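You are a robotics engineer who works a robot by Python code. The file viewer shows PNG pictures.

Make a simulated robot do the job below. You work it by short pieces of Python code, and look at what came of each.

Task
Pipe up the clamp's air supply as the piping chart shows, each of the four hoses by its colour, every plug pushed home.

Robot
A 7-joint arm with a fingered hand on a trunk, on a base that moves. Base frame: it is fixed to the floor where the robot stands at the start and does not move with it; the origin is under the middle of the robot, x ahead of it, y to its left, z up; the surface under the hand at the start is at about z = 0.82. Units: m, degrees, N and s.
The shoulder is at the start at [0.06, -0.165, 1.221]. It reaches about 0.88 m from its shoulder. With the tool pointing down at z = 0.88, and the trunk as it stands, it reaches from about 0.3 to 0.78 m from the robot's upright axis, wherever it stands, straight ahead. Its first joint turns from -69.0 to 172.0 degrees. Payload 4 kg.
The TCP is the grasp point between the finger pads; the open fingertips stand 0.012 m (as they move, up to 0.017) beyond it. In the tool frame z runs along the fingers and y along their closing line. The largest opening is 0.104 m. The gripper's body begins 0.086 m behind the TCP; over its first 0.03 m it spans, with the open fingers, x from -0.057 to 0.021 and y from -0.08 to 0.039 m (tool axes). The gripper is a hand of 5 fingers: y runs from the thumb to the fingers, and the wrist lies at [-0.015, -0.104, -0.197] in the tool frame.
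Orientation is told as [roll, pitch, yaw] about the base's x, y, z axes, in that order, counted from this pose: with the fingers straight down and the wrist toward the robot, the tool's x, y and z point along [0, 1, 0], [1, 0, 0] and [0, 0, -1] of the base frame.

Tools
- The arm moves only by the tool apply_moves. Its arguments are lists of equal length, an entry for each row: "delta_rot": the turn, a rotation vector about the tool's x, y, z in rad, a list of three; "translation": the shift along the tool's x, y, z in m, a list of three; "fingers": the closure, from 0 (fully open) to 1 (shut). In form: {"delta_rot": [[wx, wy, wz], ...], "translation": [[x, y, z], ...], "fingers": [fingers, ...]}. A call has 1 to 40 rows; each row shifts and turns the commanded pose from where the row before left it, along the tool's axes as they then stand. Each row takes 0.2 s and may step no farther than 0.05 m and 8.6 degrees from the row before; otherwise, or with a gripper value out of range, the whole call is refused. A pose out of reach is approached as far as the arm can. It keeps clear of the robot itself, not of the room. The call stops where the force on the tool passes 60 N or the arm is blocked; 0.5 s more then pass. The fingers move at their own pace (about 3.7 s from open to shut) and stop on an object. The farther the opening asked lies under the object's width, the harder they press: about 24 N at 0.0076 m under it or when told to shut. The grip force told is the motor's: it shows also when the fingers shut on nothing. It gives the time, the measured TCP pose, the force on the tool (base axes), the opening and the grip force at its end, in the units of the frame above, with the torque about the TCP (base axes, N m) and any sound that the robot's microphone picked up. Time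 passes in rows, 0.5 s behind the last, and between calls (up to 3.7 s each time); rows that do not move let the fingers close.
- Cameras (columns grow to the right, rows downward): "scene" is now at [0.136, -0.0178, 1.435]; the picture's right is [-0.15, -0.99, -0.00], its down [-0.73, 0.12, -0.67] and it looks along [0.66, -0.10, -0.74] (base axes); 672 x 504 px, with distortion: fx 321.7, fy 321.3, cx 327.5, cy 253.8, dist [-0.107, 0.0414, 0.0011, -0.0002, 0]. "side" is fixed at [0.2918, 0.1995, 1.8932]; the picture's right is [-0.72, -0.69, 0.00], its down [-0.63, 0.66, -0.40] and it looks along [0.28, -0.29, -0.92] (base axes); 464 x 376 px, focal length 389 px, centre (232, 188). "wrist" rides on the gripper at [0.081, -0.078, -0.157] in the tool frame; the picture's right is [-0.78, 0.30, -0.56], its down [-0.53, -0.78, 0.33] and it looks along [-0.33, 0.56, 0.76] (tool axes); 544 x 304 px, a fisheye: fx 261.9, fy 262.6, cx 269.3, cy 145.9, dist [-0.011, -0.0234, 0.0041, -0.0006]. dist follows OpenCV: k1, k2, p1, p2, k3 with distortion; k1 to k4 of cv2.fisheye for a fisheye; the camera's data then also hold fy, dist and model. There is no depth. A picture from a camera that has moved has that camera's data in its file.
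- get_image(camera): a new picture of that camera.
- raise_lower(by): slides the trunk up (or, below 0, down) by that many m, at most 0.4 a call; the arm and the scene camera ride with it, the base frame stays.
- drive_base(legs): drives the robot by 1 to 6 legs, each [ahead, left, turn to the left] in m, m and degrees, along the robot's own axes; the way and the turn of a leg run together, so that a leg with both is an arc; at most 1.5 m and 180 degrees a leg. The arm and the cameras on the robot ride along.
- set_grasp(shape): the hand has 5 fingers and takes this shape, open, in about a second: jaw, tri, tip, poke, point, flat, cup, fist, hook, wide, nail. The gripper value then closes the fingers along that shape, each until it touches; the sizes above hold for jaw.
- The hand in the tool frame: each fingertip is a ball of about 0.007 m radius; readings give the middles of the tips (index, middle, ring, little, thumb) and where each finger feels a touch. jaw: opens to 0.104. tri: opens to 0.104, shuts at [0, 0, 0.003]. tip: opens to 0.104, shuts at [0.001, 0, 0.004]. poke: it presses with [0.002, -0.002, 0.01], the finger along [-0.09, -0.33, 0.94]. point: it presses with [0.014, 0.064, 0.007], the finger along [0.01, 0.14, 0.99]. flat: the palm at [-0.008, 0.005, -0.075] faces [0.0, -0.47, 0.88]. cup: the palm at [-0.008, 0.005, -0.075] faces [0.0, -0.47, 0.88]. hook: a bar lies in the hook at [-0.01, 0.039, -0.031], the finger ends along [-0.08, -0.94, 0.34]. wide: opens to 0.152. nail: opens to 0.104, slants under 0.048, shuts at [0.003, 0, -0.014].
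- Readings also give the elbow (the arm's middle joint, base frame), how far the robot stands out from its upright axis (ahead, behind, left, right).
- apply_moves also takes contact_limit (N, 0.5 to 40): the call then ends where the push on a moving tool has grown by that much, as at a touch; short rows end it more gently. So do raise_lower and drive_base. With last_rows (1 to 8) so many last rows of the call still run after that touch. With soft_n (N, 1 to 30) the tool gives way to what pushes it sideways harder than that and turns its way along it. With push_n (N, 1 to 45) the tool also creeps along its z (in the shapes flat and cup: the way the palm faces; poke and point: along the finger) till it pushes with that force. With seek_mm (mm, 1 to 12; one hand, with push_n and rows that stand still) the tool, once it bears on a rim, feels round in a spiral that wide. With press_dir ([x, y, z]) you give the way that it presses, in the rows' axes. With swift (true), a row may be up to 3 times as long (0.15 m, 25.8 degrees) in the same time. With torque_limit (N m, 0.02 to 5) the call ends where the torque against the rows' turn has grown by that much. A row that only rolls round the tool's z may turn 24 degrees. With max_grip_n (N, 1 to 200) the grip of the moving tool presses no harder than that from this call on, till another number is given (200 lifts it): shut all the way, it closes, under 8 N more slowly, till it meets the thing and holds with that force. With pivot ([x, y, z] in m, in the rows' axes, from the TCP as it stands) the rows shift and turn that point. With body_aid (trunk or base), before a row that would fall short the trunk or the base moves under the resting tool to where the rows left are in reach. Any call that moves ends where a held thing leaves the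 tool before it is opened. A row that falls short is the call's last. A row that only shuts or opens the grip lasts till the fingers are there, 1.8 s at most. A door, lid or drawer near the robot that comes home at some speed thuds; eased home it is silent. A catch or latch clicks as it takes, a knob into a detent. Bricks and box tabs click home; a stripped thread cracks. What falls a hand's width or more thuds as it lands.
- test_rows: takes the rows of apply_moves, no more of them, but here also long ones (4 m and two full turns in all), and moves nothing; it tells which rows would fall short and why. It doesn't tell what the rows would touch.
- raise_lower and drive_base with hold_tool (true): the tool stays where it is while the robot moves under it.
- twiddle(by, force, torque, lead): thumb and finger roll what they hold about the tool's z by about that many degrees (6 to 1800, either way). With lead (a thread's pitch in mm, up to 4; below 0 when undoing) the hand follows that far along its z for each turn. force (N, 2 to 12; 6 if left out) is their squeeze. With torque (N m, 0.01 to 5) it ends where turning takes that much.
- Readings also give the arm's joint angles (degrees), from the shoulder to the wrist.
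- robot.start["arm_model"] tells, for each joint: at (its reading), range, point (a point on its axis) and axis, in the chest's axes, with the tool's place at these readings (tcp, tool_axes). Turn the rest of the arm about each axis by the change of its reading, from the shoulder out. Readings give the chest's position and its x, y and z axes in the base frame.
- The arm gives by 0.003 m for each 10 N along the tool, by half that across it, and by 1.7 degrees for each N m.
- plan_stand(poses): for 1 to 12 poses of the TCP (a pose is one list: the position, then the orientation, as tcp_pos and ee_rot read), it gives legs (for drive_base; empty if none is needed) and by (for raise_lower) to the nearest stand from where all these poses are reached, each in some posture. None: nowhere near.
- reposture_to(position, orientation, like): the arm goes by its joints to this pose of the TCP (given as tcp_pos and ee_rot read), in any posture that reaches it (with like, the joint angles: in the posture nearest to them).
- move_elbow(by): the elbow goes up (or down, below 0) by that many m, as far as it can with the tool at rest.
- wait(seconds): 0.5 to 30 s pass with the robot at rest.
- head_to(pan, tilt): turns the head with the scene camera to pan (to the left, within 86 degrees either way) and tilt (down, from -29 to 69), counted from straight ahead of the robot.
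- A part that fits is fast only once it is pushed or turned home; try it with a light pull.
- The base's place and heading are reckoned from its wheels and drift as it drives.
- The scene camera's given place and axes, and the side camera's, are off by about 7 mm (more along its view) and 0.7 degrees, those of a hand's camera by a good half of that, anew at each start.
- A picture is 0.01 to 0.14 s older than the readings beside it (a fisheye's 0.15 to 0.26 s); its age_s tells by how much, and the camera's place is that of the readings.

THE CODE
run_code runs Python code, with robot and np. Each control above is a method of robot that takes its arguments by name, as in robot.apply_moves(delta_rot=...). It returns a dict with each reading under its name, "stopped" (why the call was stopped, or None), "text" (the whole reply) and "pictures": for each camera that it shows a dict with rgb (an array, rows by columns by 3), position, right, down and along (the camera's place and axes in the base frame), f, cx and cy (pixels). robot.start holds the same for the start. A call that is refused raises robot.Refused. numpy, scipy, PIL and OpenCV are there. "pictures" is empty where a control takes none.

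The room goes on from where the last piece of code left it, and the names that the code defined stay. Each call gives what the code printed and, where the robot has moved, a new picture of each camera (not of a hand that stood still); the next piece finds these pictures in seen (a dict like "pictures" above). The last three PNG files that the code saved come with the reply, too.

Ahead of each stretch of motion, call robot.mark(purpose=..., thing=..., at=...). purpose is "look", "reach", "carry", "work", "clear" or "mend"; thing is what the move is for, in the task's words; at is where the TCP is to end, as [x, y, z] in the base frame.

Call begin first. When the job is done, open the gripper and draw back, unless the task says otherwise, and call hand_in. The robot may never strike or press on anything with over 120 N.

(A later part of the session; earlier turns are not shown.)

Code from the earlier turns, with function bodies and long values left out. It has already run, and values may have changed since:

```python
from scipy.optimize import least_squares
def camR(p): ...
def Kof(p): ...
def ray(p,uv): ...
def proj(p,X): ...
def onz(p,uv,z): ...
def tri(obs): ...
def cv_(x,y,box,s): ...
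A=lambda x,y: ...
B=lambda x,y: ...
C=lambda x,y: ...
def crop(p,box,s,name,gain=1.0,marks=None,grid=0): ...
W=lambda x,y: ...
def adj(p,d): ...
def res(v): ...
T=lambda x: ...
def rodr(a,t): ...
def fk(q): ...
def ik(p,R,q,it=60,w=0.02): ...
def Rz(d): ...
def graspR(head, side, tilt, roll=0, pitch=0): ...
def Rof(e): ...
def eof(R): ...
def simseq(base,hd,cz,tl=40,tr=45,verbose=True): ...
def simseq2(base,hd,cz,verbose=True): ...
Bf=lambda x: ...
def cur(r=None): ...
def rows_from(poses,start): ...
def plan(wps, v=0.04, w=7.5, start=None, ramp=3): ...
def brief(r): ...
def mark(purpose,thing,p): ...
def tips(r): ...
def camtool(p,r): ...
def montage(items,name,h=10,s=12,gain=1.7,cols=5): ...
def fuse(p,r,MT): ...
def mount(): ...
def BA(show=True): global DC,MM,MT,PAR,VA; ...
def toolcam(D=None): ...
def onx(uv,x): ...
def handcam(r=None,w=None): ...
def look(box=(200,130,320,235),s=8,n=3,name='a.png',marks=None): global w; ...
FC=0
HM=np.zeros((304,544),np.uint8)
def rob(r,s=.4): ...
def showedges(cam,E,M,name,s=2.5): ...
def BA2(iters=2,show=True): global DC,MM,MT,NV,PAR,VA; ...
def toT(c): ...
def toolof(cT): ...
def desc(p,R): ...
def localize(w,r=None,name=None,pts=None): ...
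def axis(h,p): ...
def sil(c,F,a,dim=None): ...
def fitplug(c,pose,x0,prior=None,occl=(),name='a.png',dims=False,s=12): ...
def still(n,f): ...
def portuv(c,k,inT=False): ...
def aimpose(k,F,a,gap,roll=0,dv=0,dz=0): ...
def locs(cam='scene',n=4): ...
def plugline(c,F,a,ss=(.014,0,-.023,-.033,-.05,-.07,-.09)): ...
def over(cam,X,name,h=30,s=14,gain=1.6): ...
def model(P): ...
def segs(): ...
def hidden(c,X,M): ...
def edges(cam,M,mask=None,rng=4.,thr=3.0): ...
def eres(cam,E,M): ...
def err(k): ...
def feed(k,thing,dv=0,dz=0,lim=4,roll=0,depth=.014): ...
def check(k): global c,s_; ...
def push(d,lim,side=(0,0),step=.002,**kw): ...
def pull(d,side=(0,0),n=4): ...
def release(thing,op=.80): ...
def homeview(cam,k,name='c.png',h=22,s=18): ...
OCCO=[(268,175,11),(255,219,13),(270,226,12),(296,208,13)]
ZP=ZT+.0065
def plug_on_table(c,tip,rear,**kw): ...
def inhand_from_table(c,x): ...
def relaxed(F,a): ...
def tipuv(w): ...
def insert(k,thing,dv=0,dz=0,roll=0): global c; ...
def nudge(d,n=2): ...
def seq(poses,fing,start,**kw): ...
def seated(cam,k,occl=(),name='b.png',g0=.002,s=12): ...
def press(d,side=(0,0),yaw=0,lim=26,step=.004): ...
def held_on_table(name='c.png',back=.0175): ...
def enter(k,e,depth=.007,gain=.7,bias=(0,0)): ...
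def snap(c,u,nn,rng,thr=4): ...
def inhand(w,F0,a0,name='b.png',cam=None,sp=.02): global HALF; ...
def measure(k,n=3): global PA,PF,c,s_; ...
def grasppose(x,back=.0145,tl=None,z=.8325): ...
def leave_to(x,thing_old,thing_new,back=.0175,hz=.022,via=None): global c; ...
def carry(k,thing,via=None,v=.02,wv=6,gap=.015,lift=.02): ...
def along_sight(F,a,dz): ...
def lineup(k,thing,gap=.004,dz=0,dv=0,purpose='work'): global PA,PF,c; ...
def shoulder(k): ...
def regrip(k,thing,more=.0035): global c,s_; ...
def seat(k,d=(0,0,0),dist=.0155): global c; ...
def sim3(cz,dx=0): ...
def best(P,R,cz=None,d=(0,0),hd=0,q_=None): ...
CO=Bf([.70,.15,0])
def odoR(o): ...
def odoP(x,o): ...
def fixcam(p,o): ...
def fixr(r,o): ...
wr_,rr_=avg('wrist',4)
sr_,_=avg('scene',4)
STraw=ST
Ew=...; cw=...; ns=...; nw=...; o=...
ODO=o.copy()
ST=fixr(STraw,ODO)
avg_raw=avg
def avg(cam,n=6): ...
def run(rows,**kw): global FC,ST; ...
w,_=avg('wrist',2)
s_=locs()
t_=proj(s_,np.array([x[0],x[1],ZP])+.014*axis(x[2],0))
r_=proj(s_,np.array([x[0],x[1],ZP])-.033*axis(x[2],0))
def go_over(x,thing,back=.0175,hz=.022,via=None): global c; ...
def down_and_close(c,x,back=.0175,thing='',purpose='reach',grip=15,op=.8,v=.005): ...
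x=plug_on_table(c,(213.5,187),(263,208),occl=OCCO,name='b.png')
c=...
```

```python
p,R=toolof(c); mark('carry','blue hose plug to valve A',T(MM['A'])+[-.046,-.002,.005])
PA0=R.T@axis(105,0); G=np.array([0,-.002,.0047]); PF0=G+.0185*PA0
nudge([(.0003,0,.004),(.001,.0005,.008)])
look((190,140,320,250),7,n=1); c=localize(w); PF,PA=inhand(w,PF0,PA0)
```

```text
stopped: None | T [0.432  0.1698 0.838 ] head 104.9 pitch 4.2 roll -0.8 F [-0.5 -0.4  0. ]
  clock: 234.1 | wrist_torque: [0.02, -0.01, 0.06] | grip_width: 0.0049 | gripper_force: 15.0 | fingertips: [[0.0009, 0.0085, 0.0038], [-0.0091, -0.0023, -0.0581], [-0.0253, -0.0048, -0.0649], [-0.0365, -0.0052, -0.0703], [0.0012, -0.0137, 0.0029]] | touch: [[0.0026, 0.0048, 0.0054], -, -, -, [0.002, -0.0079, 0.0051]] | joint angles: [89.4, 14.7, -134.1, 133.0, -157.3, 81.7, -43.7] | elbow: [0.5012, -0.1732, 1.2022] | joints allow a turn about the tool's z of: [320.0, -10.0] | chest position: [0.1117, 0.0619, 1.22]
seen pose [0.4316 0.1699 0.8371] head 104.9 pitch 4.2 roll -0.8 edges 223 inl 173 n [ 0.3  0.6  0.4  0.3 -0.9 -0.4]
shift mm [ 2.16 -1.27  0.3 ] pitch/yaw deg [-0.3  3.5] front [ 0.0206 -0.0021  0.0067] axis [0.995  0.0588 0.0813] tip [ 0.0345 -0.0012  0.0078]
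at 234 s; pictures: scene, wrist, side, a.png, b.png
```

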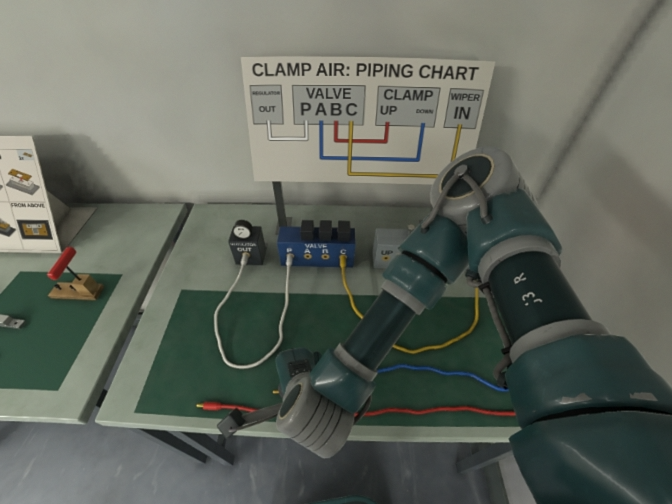

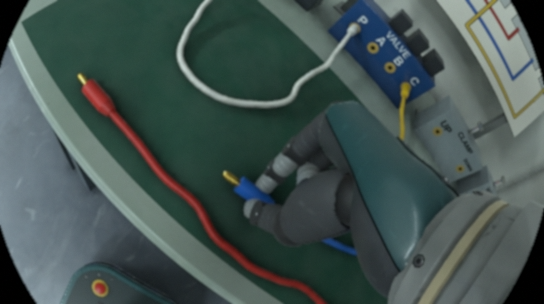

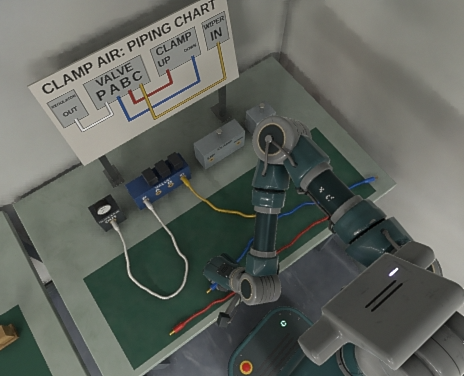

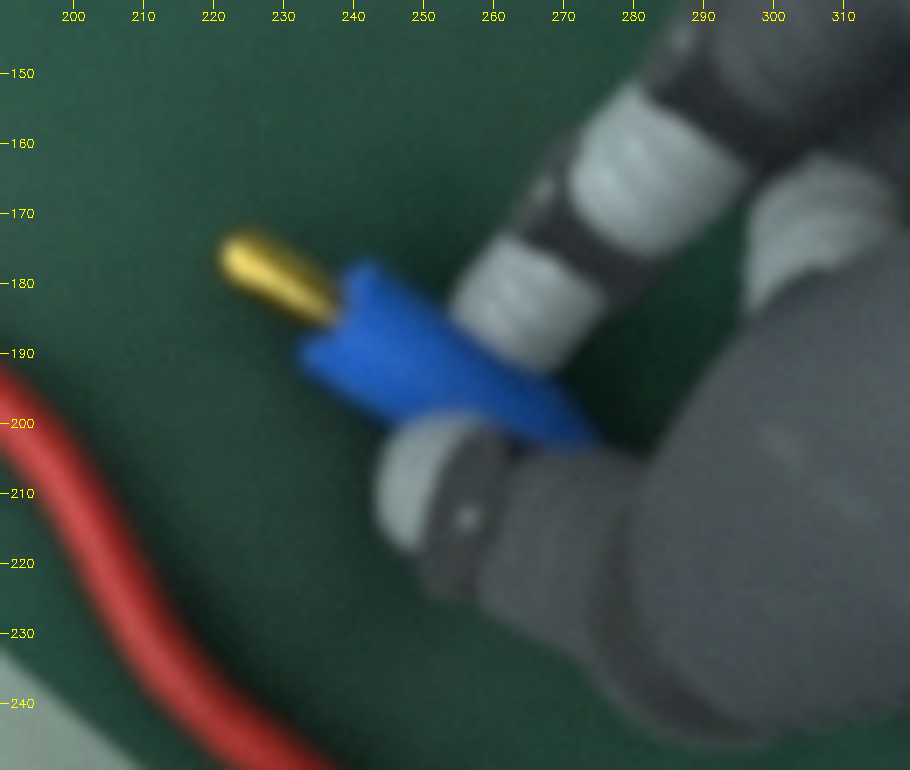

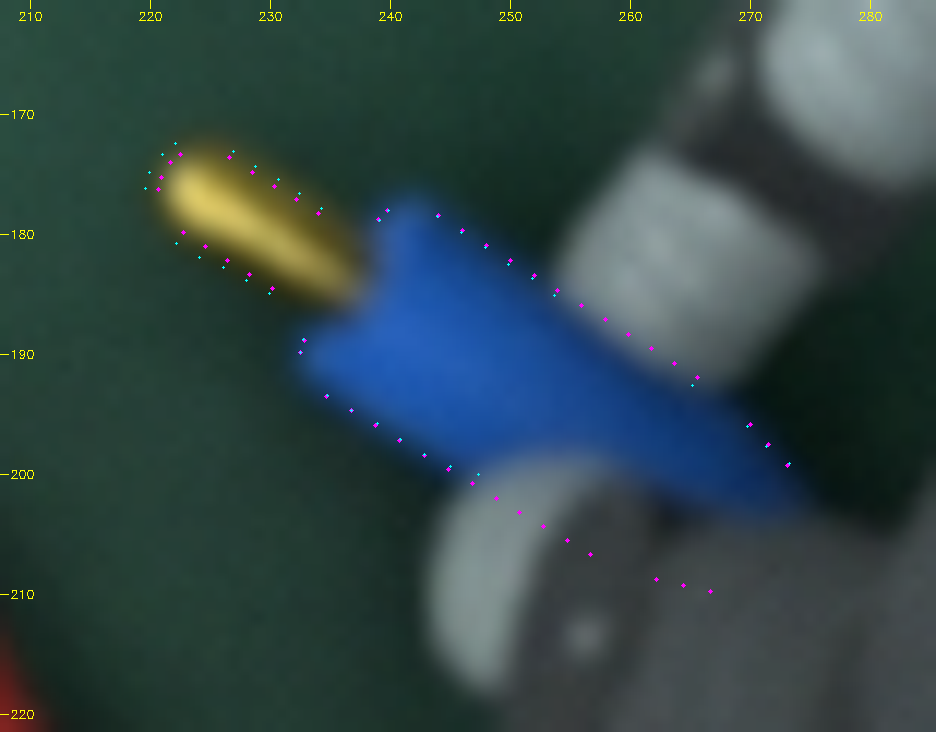

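```python
p,R=toolof(c); mark('mend','blue hose, first plug',[p[0],p[1],.831])
seq([(p+[0,0,-.003],R),(p+[0,0,-.0045],R),(p+[0,0,-.0045],R),(p+[0,0,-.006],R),(p+[0,0,-.0072],R)],[1.,1.,.88,.88,.88],(p,R))
```

```text
stopped: None | T [0.4325 0.1704 0.8314] head 105.0 pitch 4.2 roll -0.7 F [-1.7 -0.1  4.6]
  clock: 236.4 | wrist_torque: [0.03, 0.06, 0.0] | grip_width: 0.016 | gripper_force: 0.1 | fingertips: [[0.0003, 0.0147, 0.0045], [-0.0092, -0.0029, -0.0508], [-0.0258, -0.0057, -0.0588], [-0.0371, -0.0067, -0.0652], [0.0008, -0.015, 0.0028]] | touch: [-, -, -, -, [0.001, -0.0168, 0.0129]] | joint angles: [88.8, 14.7, -134.5, 132.1, -157.9, 81.1, -43.7] | elbow: [0.501, -0.1715, 1.1998] | joints allow a turn about the tool's z of: [320.0, -10.0] | chest position: [0.1127, 0.0618, 1.2198]
at 237 s; pictures: scene, wrist, side
```

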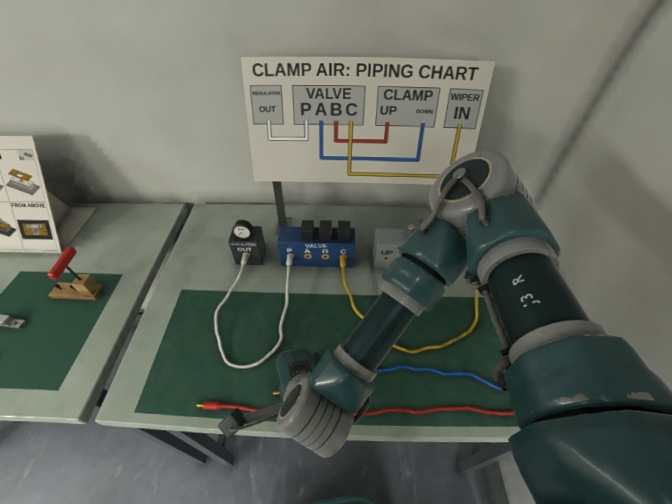

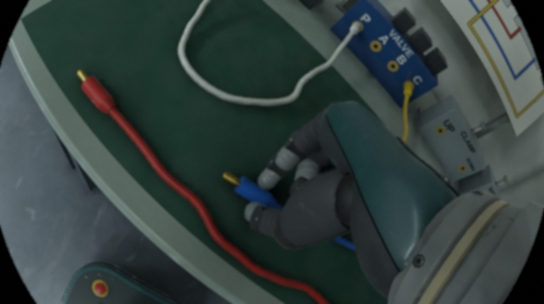

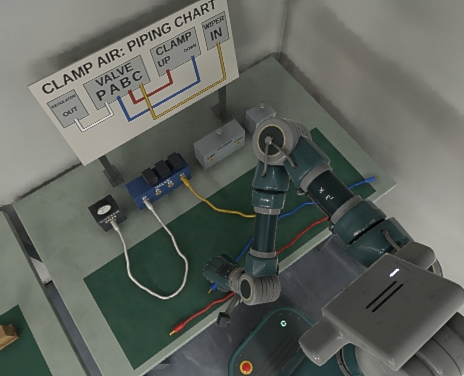

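```python
p=p+[0,0,-.0072]; R1=graspR(105,1,4.2,1.2)
seq([(p+[0,0,-.0006],R1),(p+[0,0,-.0006],R1)],[.88,1.],(p,R),max_grip_n=5)
p=p+[0,0,-.0006]
seq([(p+[0,0,.004],R1),(p+[0,0,.008],R1)],[1.,1.],(p,R1))
run(still(1,1.),max_grip_n=13)
look((190,140,320,250),7,n=1); c=localize(w); PF,PA=inhand(w,PF0+[.001,0,0],PA0)
```

```text
stopped: None | T [0.4329 0.1708 0.831 ] head 104.9 pitch 4.3 roll 0.9 F [ 0.1 -1.3  4.3]
  clock: 237.5 | wrist_torque: [0.02, -0.03, 0.01] | grip_width: 0.0134 | gripper_force: 4.9 | fingertips: [[0.0008, 0.0106, 0.0033], [-0.008, -0.0027, -0.055], [-0.0248, -0.0058, -0.0613], [-0.0363, -0.007, -0.069], [0.0003, -0.0127, 0.002]] | touch: [[0.0023, 0.0083, 0.0071], -, -, -, [0.0004, -0.007, 0.0029]] | joint angles: [89.4, 15.1, -133.9, 131.7, -156.1, 79.1, -44.6] | elbow: [0.5027, -0.1765, 1.2027] | joints allow a turn about the tool's z of: [320.0, -10.0] | chest position: [0.1129, 0.0616, 1.2198]
stopped: None | T [0.4336 0.1707 0.8369] head 105.0 pitch 4.2 roll 0.9 F [-0.5 -0.3  0.2]
  clock: 238.3 | wrist_torque: [0.0, -0.01, -0.02] | grip_width: 0.0131 | gripper_force: 5.3 | fingertips: [[0.001, 0.0115, 0.0033], [-0.0081, -0.003, -0.057], [-0.0257, -0.0063, -0.064], [-0.0374, -0.0055, -0.0692], [0.0003, -0.0127, 0.002]] | touch: [[0.0006, 0.0059, 0.0041], -, -, -, [0.0008, -0.0072, 0.0035]] | joint angles: [90.2, 15.3, -133.3, 132.5, -155.1, 79.4, -44.9] | elbow: [0.5007, -0.1734, 1.2084] | joints allow a turn about the tool's z of: [290.0, -10.0] | chest position: [0.1104, 0.0616, 1.2202]
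stopped: None | T [0.4336 0.1707 0.8367] head 105.0 pitch 4.2 roll 1.0 F [ 0.6 -0.3 -0.1]
  clock: 239.0 | mean force: [0.01, 0.06, -0.02] | wrist_torque: [0.02, 0.0, -0.05] | grip_width: 0.0125 | gripper_force: 12.8 | fingertips: [[0.0016, 0.01, 0.0027], [-0.008, -0.0014, -0.0576], [-0.0251, -0.005, -0.0641], [-0.0376, -0.0065, -0.07], [0.0005, -0.0107, 0.0016]] | touch: [[0.002, 0.006, 0.0038], -, -, -, [0.0017, -0.0053, 0.0026]] | joint angles: [90.2, 15.3, -133.4, 132.5, -155.1, 79.4, -44.9] | elbow: [0.5007, -0.1734, 1.2084] | joints allow a turn about the tool's z of: [290.0, -10.0] | chest position: [0.1105, 0.0616, 1.2202]
seen pose [0.4326 0.1706 0.8374] head 104.9 pitch 4.2 roll 0.9 edges 213 inl 168 n [ 0.4  0.2 -0.4  1.2  0.5  0.8]
shift mm [ 0.75  0.57 -0.01] pitch/yaw deg [-0.4  1.3] front [ 0.0202 -0.001   0.0063] axis [0.9963 0.0215 0.083 ] tip [ 0.0341 -0.0007  0.0075]
at 239 s; pictures: scene, wrist, side, a.png, b.png
```

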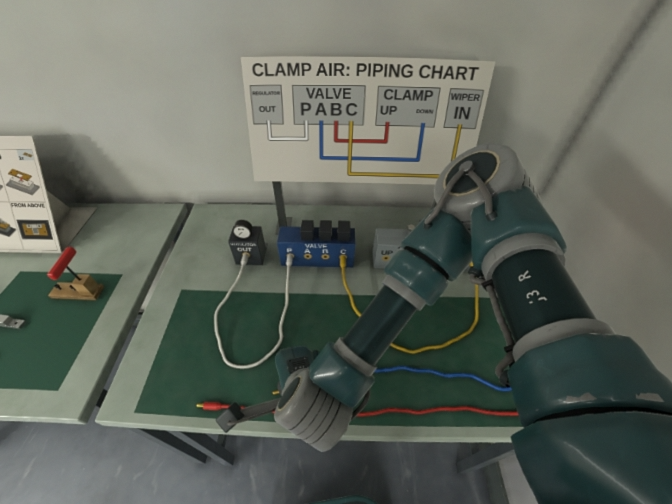

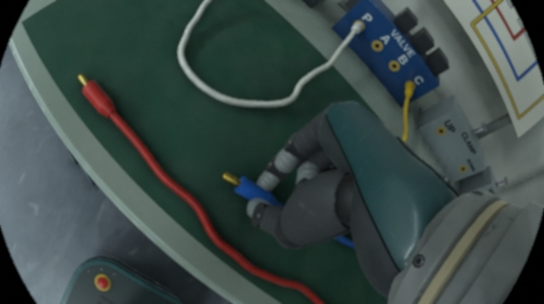

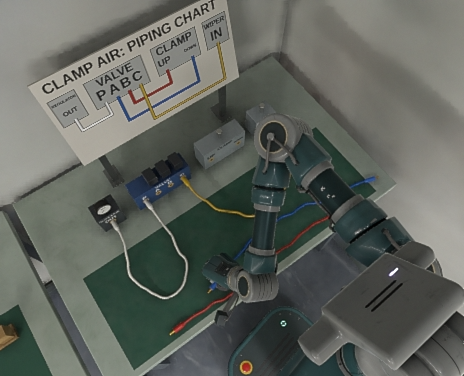

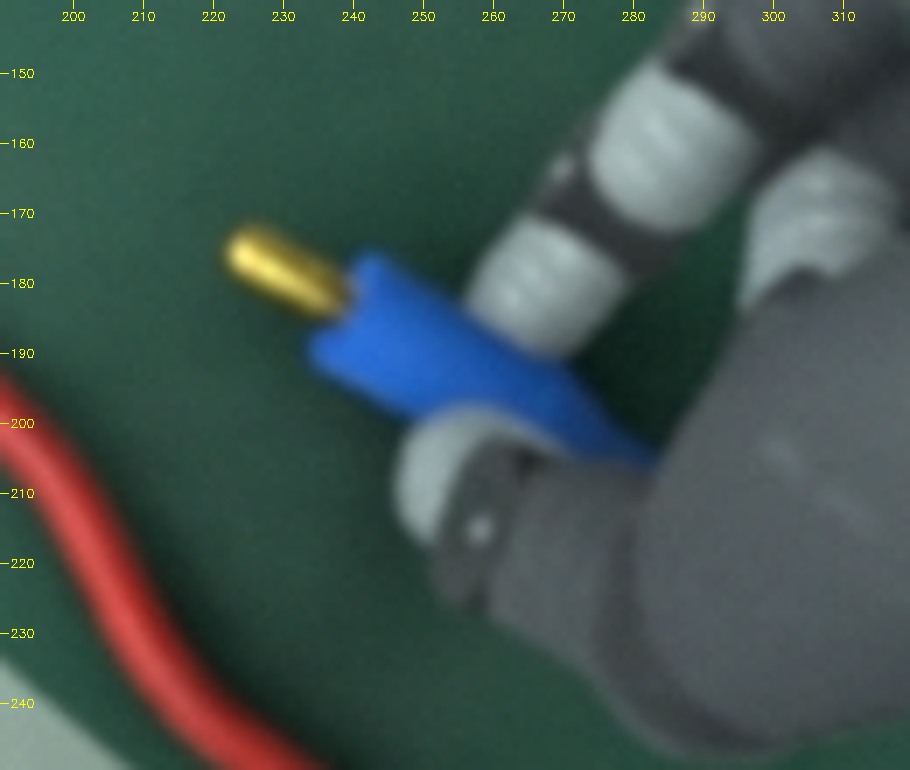

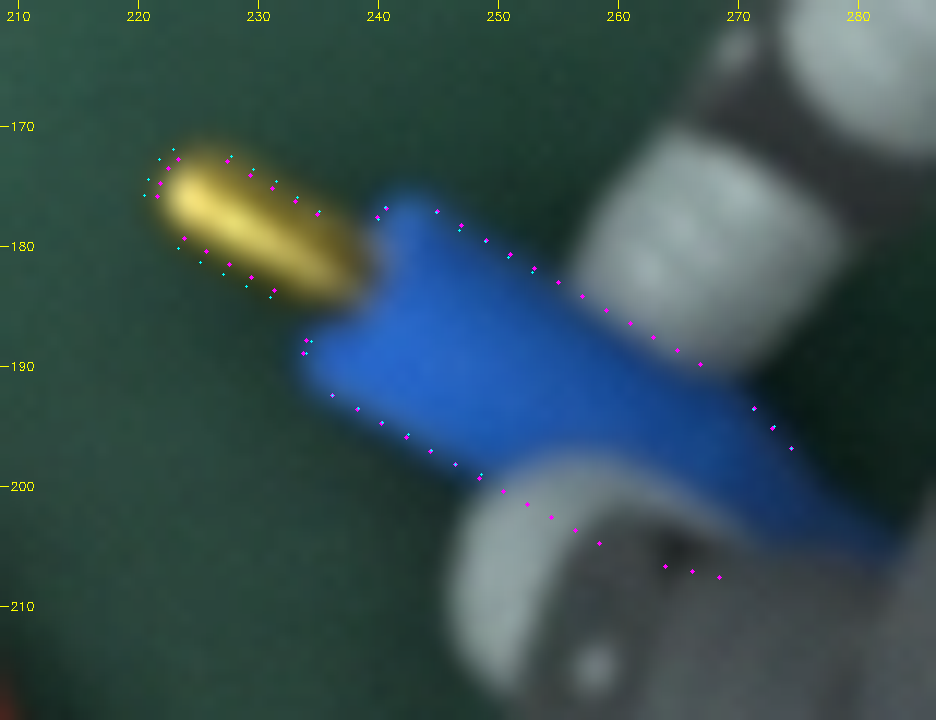

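```python
RL=1.2
def touchz(r=None):
    t=(r or ST)['touch']; return (t[0][2]+t[4][2])/2
def setz(F,a,gz):
    G=F-a*F[0]/a[0]; return along_sight(F,a,gz-G[2])
def gz_of(t): return .0050+1.6*(t-.00425)
PA=PA.copy(); PA[2]=PA0[2]; PA/=np.linalg.norm(PA); PF=setz(PF,PA,gz_of(.0034)); PF0,PA0=PF.copy(),PA.copy(); print(PF,PA)
if carry('A','blue hose plug to valve A',via=[(np.array([.55,.155,.872]),graspR(55,1,4,0),1.)],v=.022,wv=6.5):
    e=measure('A',n=2)
```

```text
[ 0.0205 -0.0015  0.0052] [0.9969 0.0215 0.0754]
20 every row is in reach [0.6867 0.1586 0.8627]
stopped: None | T [0.6863 0.1579 0.862 ] head 1.1 pitch 4.5 roll -0.3 F [-0.1 -0.7 -0.4]
  clock: 243.5 | wrist_torque: [-0.03, 0.0, 0.01] | grip_width: 0.0112 | gripper_force: 12.7 | fingertips: [[0.0022, 0.0101, 0.0029], [-0.0082, -0.0018, -0.0595], [-0.0255, -0.0046, -0.0651], [-0.0377, -0.0051, -0.0704], [0.0005, -0.0107, 0.0016]] | touch: [[0.002, 0.0051, 0.005], -, -, -, [0.0008, -0.006, 0.0048]] | joint angles: [81.5, 3.9, -106.9, 59.8, -106.9, 103.7, -21.2] | elbow: [0.506, -0.1034, 1.1629] | joints allow a turn about the tool's z of: [200.0, -150.0] | chest position: [0.1126, 0.0614, 1.2203]
seen pose [0.6859 0.1573 0.8611] head 1.1 pitch 4.5 roll -0.4 edges 206 inl 150 n [ 0.   0.3  0.6 -0.   0.5  1.2]
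shift mm [-0.26 -1.07  0.12] pitch/yaw deg [-0.3 -0.7] front [ 0.0202 -0.0029  0.0054] axis [0.9967 0.0087 0.0804] tip [ 0.0342 -0.0027  0.0065]
tip-port mm [-15.99   0.22  -1.71] plug head 0.5 pitch -0.1
at 246 s; pictures: scene, wrist, side, a.png, b.png, c.png
```

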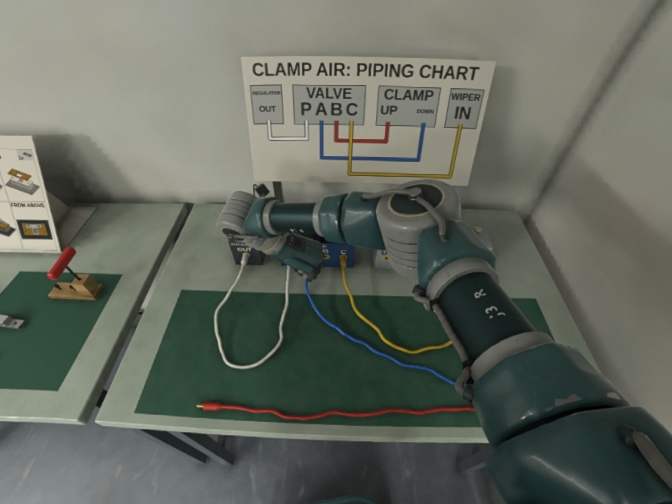

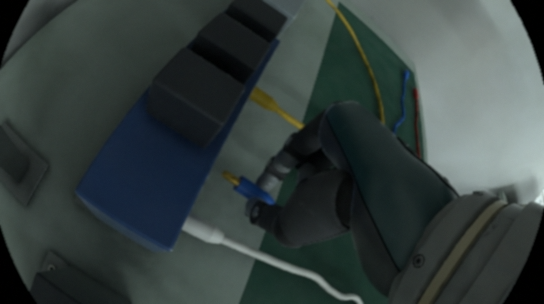

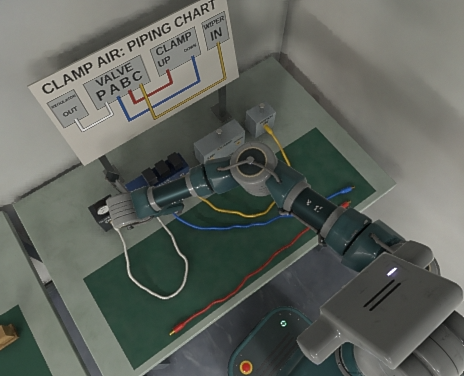

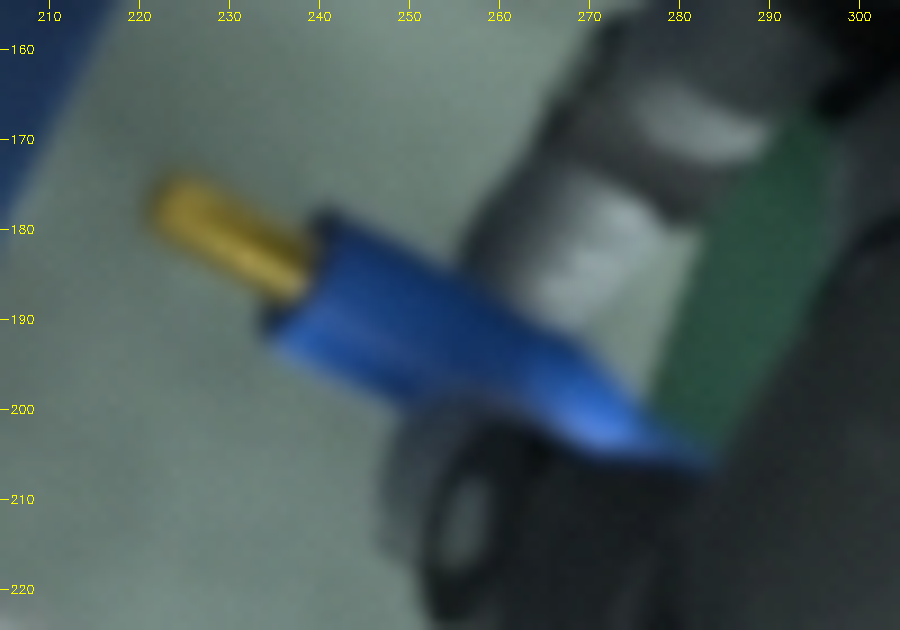

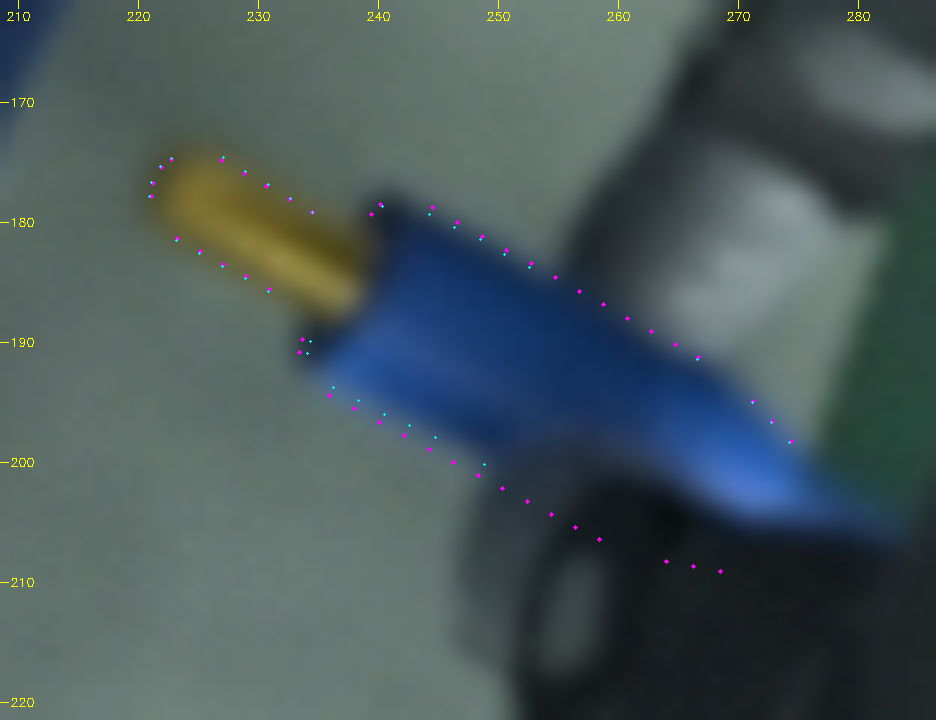

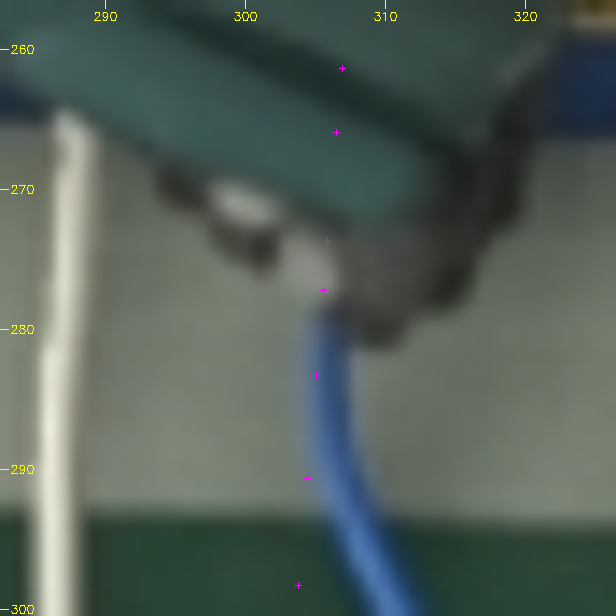

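```python
def gz_est(F,a,rs):
    tz=np.mean([touchz(r) for r in rs]); ty=np.mean([(r['touch'][0][1]+r['touch'][4][1])/2 for r in rs])
    G=F-a*F[0]/a[0]; z2=G[2]+(ty-.0019-G[1])/.48; z1=gz_of(tz); print('gz touch %.4f side %.4f now %.4f'%(z1,z2,G[2])); return .6*z1+.2*z2+.2*G[2]
def check(k):
    global c
    look((190,130,320,240),7,n=1); c=localize(w); return err(k)
def lineup(k,thing,gap=.004,dz=0,dv=0,purpose='work'):
    global c,PF,PA
    st=toolof(c); p1,Rg=aimpose(k,PF,PA,gap,dz=dz,dv=dv); pm,_=aimpose(k,PF,PA,gap+.004,dz=dz,dv=dv)
    rows,_=plan([(pm,Rg,1.),(p1,Rg,1.)],v=.005,w=1.8,start=st,ramp=1); mark(purpose,thing,p1+[gap+.0135,0,0]); run(rows)
    look((205,155,305,225),9,n=1,name='d.png'); c=localize(w); e0=err(k)
    F,a=inhand(w,PF,PA,cam=c); d=(F+.014*a)-(PF+.014*PA); print('tip change',(d*1000).round(2))
    gz=gz_est(F,a,[ST])
    if abs(d[1])<.004: PF=PF+[.5*d[0],.8*d[1],0]
    PF=setz(PF,PA,gz)
    return err(k)
PF=setz(PF,PA,.0059); PF0,PA0=PF.copy(),PA.copy(); err('A')
e=lineup('A','blue hose plug into valve A',.0045,.0003,.0005)
if abs(e[1])<2.2 and abs(e[2])<2.2:
    push(.011-e[0]/1000,5.5,side=(-.8*(e[1]/1000),-.8*(e[2]/1000-.0006)),step=.002); e=check('A')
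```

```text
tip-port mm [-16.41  -0.78  -3.91] plug head 0.5 pitch -0.1
stopped: None | T [0.699  0.1596 0.8667] head 0.2 pitch 4.3 roll 0.4 F [-0.1  0.2 -0.7]
  clock: 246.8 | wrist_torque: [0.02, 0.0, 0.02] | grip_width: 0.0113 | gripper_force: 13.1 | fingertips: [[0.0007, 0.0092, 0.0029], [-0.0082, -0.0018, -0.0595], [-0.0255, -0.0046, -0.0651], [-0.0377, -0.0051, -0.0704], [0.0013, -0.0119, 0.0032]] | touch: [[0.0011, 0.005, 0.0054], -, -, -, [0.0019, -0.0075, 0.0038]] | joint angles: [81.7, 2.6, -106.4, 55.5, -106.5, 103.3, -23.7] | elbow: [0.5047, -0.0947, 1.1681] | joints allow a turn about the tool's z of: [50.0, -140.0] | chest position: [0.1127, 0.0615, 1.2203]
seen pose [0.6987 0.1601 0.8663] head 0.2 pitch 4.4 roll 0.2 edges 206 inl 156 n [-0.4  0.5 -0.2  1.1  0.3  1.9]
tip-port mm [-3.65  1.52  1.22] plug head -0.3 pitch -0.2
shift mm [-0.47 -0.68  0.09] pitch/yaw deg [-0.   4.3] front [ 0.0191 -0.0011  0.0076] axis [0.9932 0.0834 0.081 ] tip [0.033  0.     0.0087]
tip change [-0.59  1.79  0.08]
gz touch 0.0056 side 0.0052 now 0.0060
tip-port mm [-3.85  0.26  1.59] plug head -0.3 pitch -0.2
stopped: stopped in row 8: the force on the tool changed by as much as was asked; the commanded pose now lies on the row's line, as far along as the tool got | T [0.71   0.159  0.8659] head 0.2 pitch 4.3 roll 0.4 F [-2.1 -0.5 -1. ]
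  clock: 250.2 | wrist_torque: [0.01, -0.01, -0.01] | grip_width: 0.0112 | gripper_force: 12.8 | fingertips: [[0.0015, 0.0102, 0.0028], [-0.0082, -0.0018, -0.0595], [-0.0255, -0.0046, -0.0651], [-0.0377, -0.0051, -0.0704], [0.0008, -0.0115, 0.0031]] | touch: [[0.0007, 0.0058, 0.0047], -, -, -, [0.0013, -0.007, 0.0037]] | joint angles: [81.5, 1.0, -106.7, 51.0, -106.8, 102.3, -26.5] | elbow: [0.5051, -0.0876, 1.1633] | joints allow a turn about the tool's z of: [30.0, -140.0] | chest position: [0.1121, 0.0614, 1.2203] | stopped in row 8: the force on the tool changed by as much as was asked; the commanded pose now lies on the row's line, as far along as the tool got
seen pose [0.7105 0.1603 0.8656] head 0.1 pitch 4.4 roll 0.2 edges 185 inl 134 n [-0.7  0.2 -0.5  1.9  1.5  2.4]
tip-port mm [7.92 0.46 0.84] plug head -0.4 pitch -0.3
at 250 s; pictures: scene, wrist, side, d.png, b.png, a.png
```

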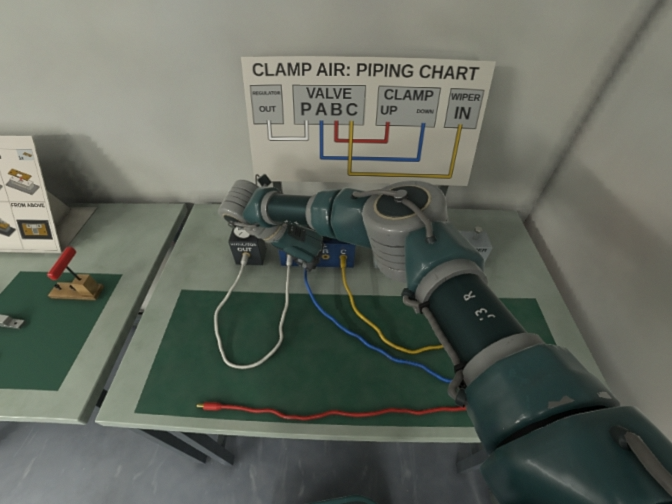

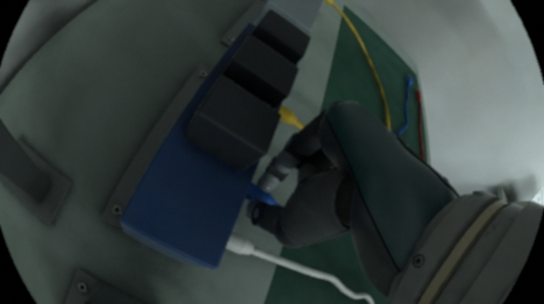

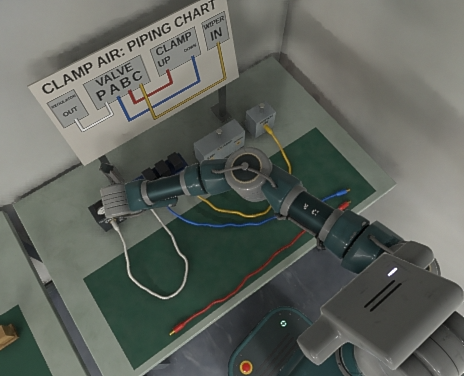

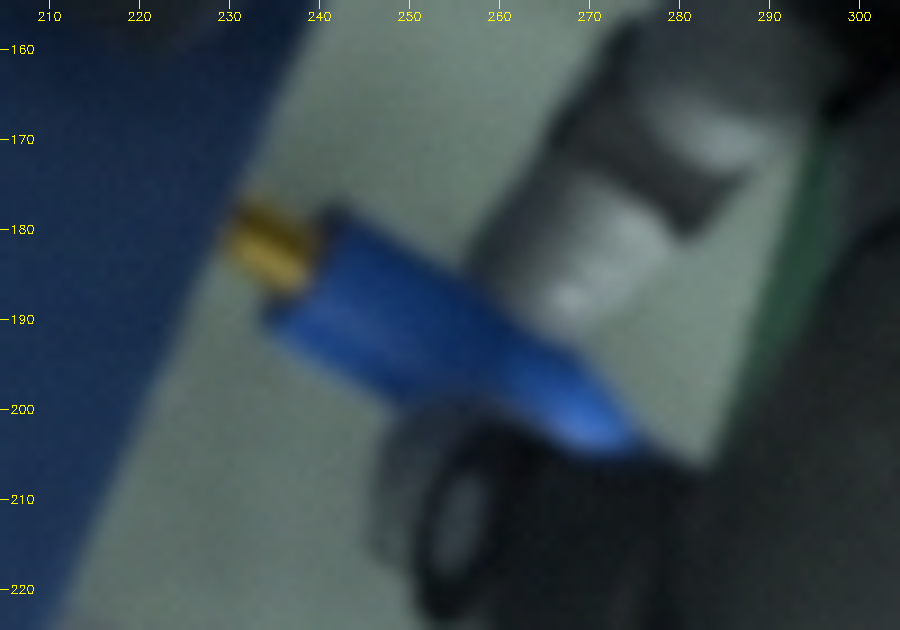

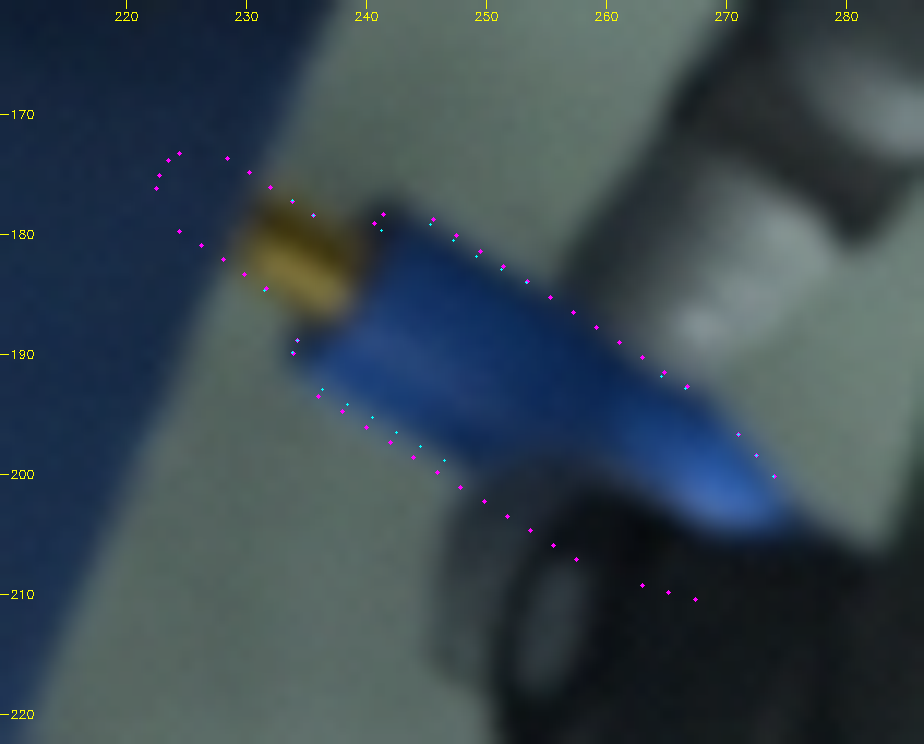

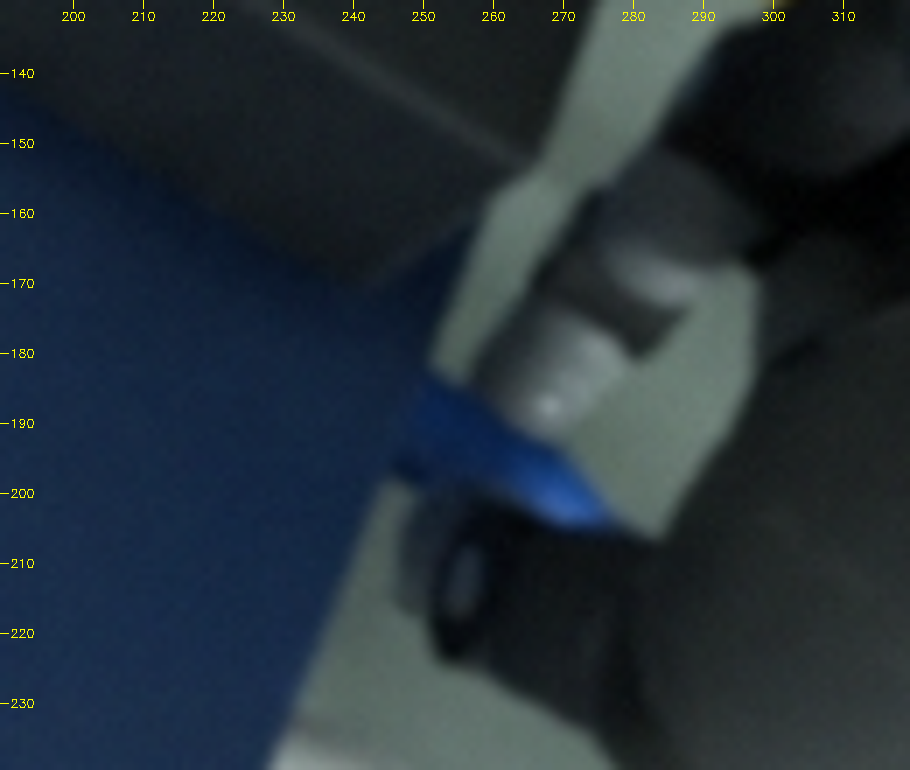

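```python
def press2(d,left=.008,dz=0,yaw=0,free=.003,lim=25):
    p,R=toolof(c); n=int(np.ceil((d-free)/.0035))
    P=[(p+[free,0,0],R)]+[(p+[free+(d-free)*t,left*t,dz*t],Rz(yaw*t)@R) for t in np.arange(1,n+1)/n]
    return seq(P,[1.]*len(P),(p,R),contact_limit=lim,max_grip_n=200)
r=press2(.0175,.008,-.0005,-3)
look((220,160,310,240),10,n=1); c=localize(w); homeview(c,'A','b.png',h=45,s=10);
```

```text
stopped: None | T [0.7268 0.1638 0.872 ] head -3.4 pitch 4.6 roll -0.2 F [-12.2  -8.6   7.6]
  clock: 252.0 | wrist_torque: [-0.03, -0.12, -0.26] | grip_width: 0.0086 | gripper_force: 5.2 | fingertips: [[0.0048, 0.0101, 0.0039], [-0.0074, -0.0025, -0.0586], [-0.0245, -0.0051, -0.0643], [-0.0377, -0.0056, -0.0698], [0.0017, 0.0018, -0.001]] | touch: [[0.0061, 0.0075, 0.0053], -, -, -, -] | joint angles: [79.2, -4.5, -103.3, 37.2, -110.2, 103.4, -31.7] | elbow: [0.4995, -0.0569, 1.1533] | joints allow a turn about the tool's z of: [10.0, -140.0] | chest position: [0.108, 0.0613, 1.2195] | heard: snap
seen pose [0.7278 0.1637 0.871 ] head -3.1 pitch 4.6 roll -0.4 edges 135 inl 112 n [-1.5  0.1  0.   4.3 -0.1 -1.3]
at 252 s; pictures: scene, wrist, side, a.png, b.png
```

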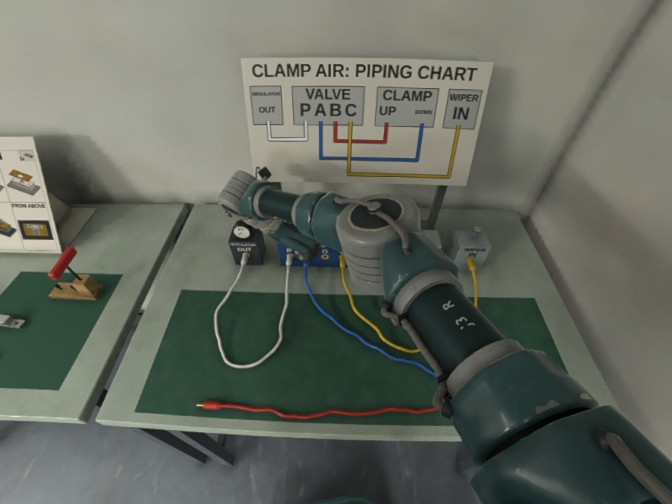

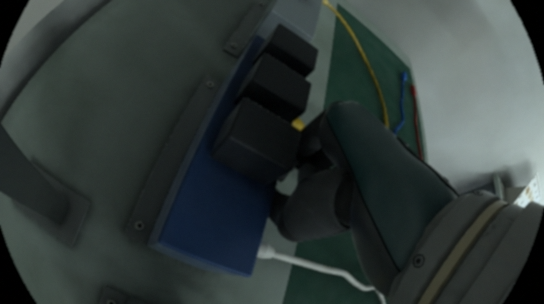

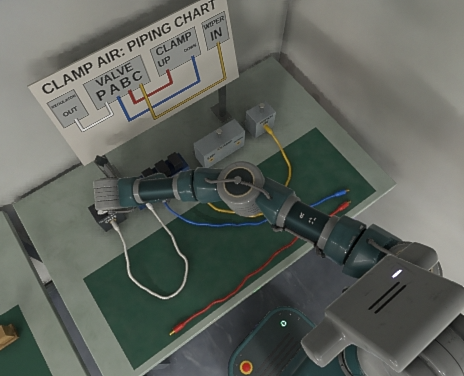

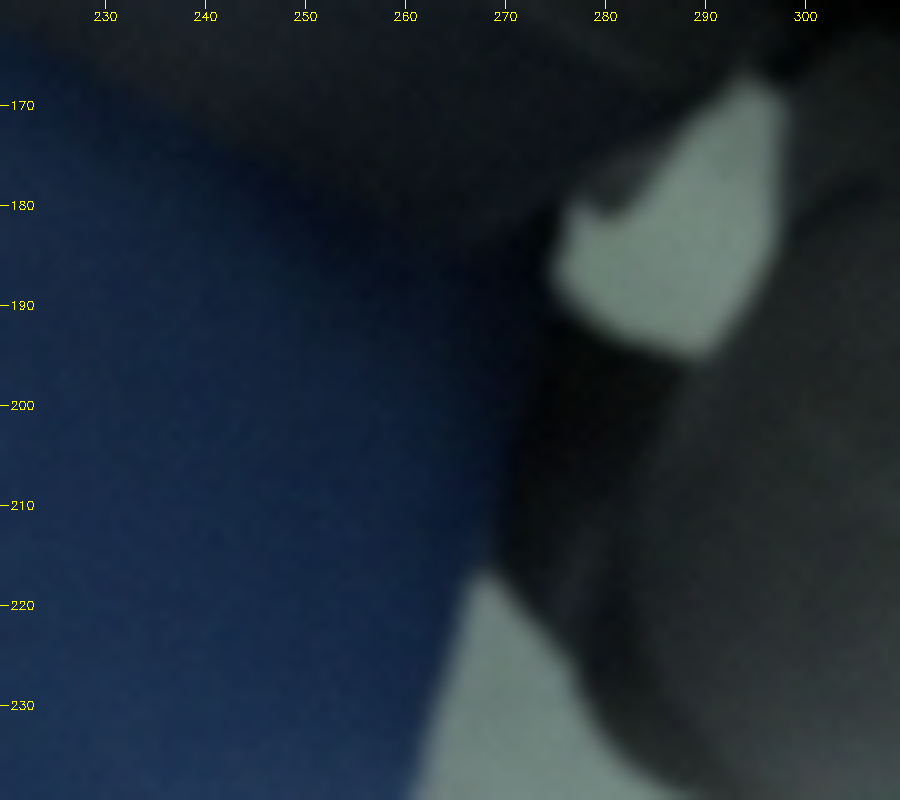

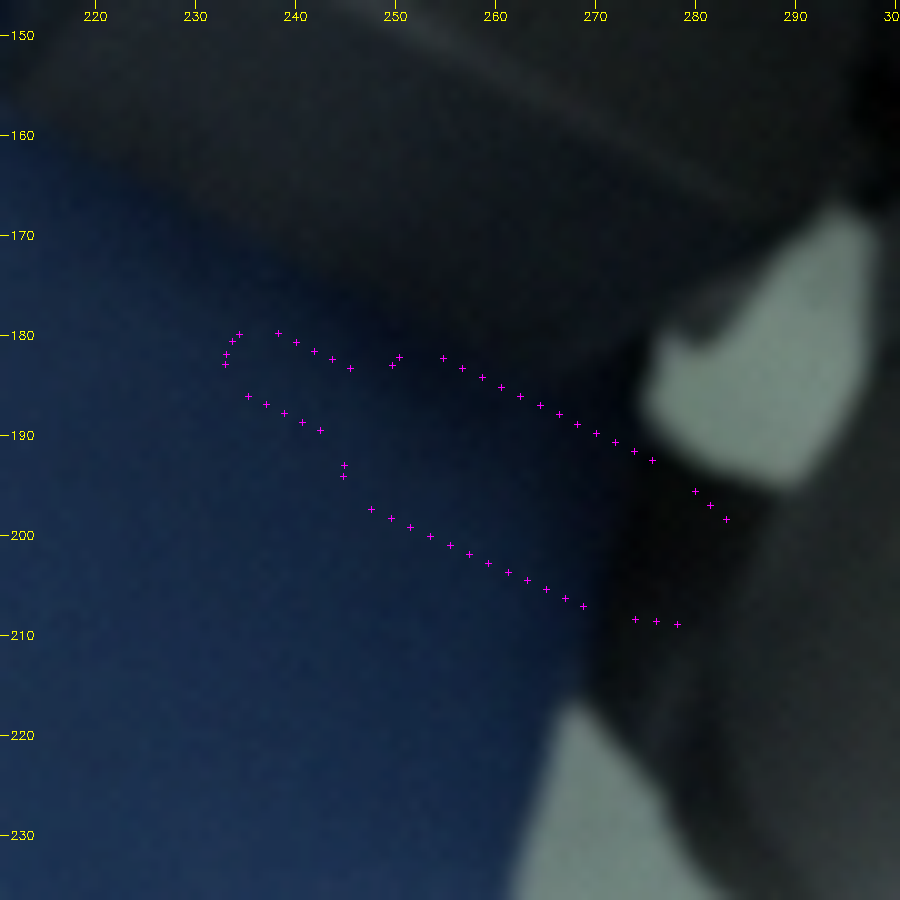

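```python
p,R=toolof(c); pc=np.array([.7315,.1685,.8660]); R1=graspR(-3,1,5,0)
a=np.array([.722,.162,.871]); pt=np.array([.7135,.1585,.8615])
mark('work','blue hose plug in valve A',pt)
seq([((pc+a)/2,R),(a,R),(a,R),(a+(pt-a)*.5,R1),(pt,R1)],[1.,1.,.8,.8,.8],(pc,R))
look((220,160,310,240),10,n=1); c=localize(w); homeview(c,'A','b.png',h=45,s=10); print('to go',((pt-toolof(c)[0])*1000).round(1))
```

```text
stopped: None | T [0.7118 0.1566 0.8611] head -2.8 pitch 4.9 roll 0.3 F [-0.   0.2  0.2]
  clock: 253.9 | wrist_torque: [0.01, 0.01, 0.03] | grip_width: 0.0229 | gripper_force: 0.1 | fingertips: [[0.0014, 0.0175, 0.0035], [-0.0086, -0.0033, -0.0465], [-0.0242, -0.007, -0.056], [-0.0368, -0.0078, -0.0624], [0.0001, -0.0182, 0.0028]] | joint angles: [79.3, 0.8, -103.1, 48.8, -110.0, 103.9, -25.4] | elbow: [0.5055, -0.0855, 1.1529] | joints allow a turn about the tool's z of: [30.0, -150.0] | chest position: [0.1128, 0.0626, 1.2209]
seen pose [0.7122 0.158  0.8611] head -2.8 pitch 5.0 roll 0.3 edges 183 inl 132 n [-0.5  1.   0.1  1.4 -0.6  1.1]
to go [1.3 0.5 0.4]
at 254 s; pictures: scene, wrist, side, a.png, b.png
```

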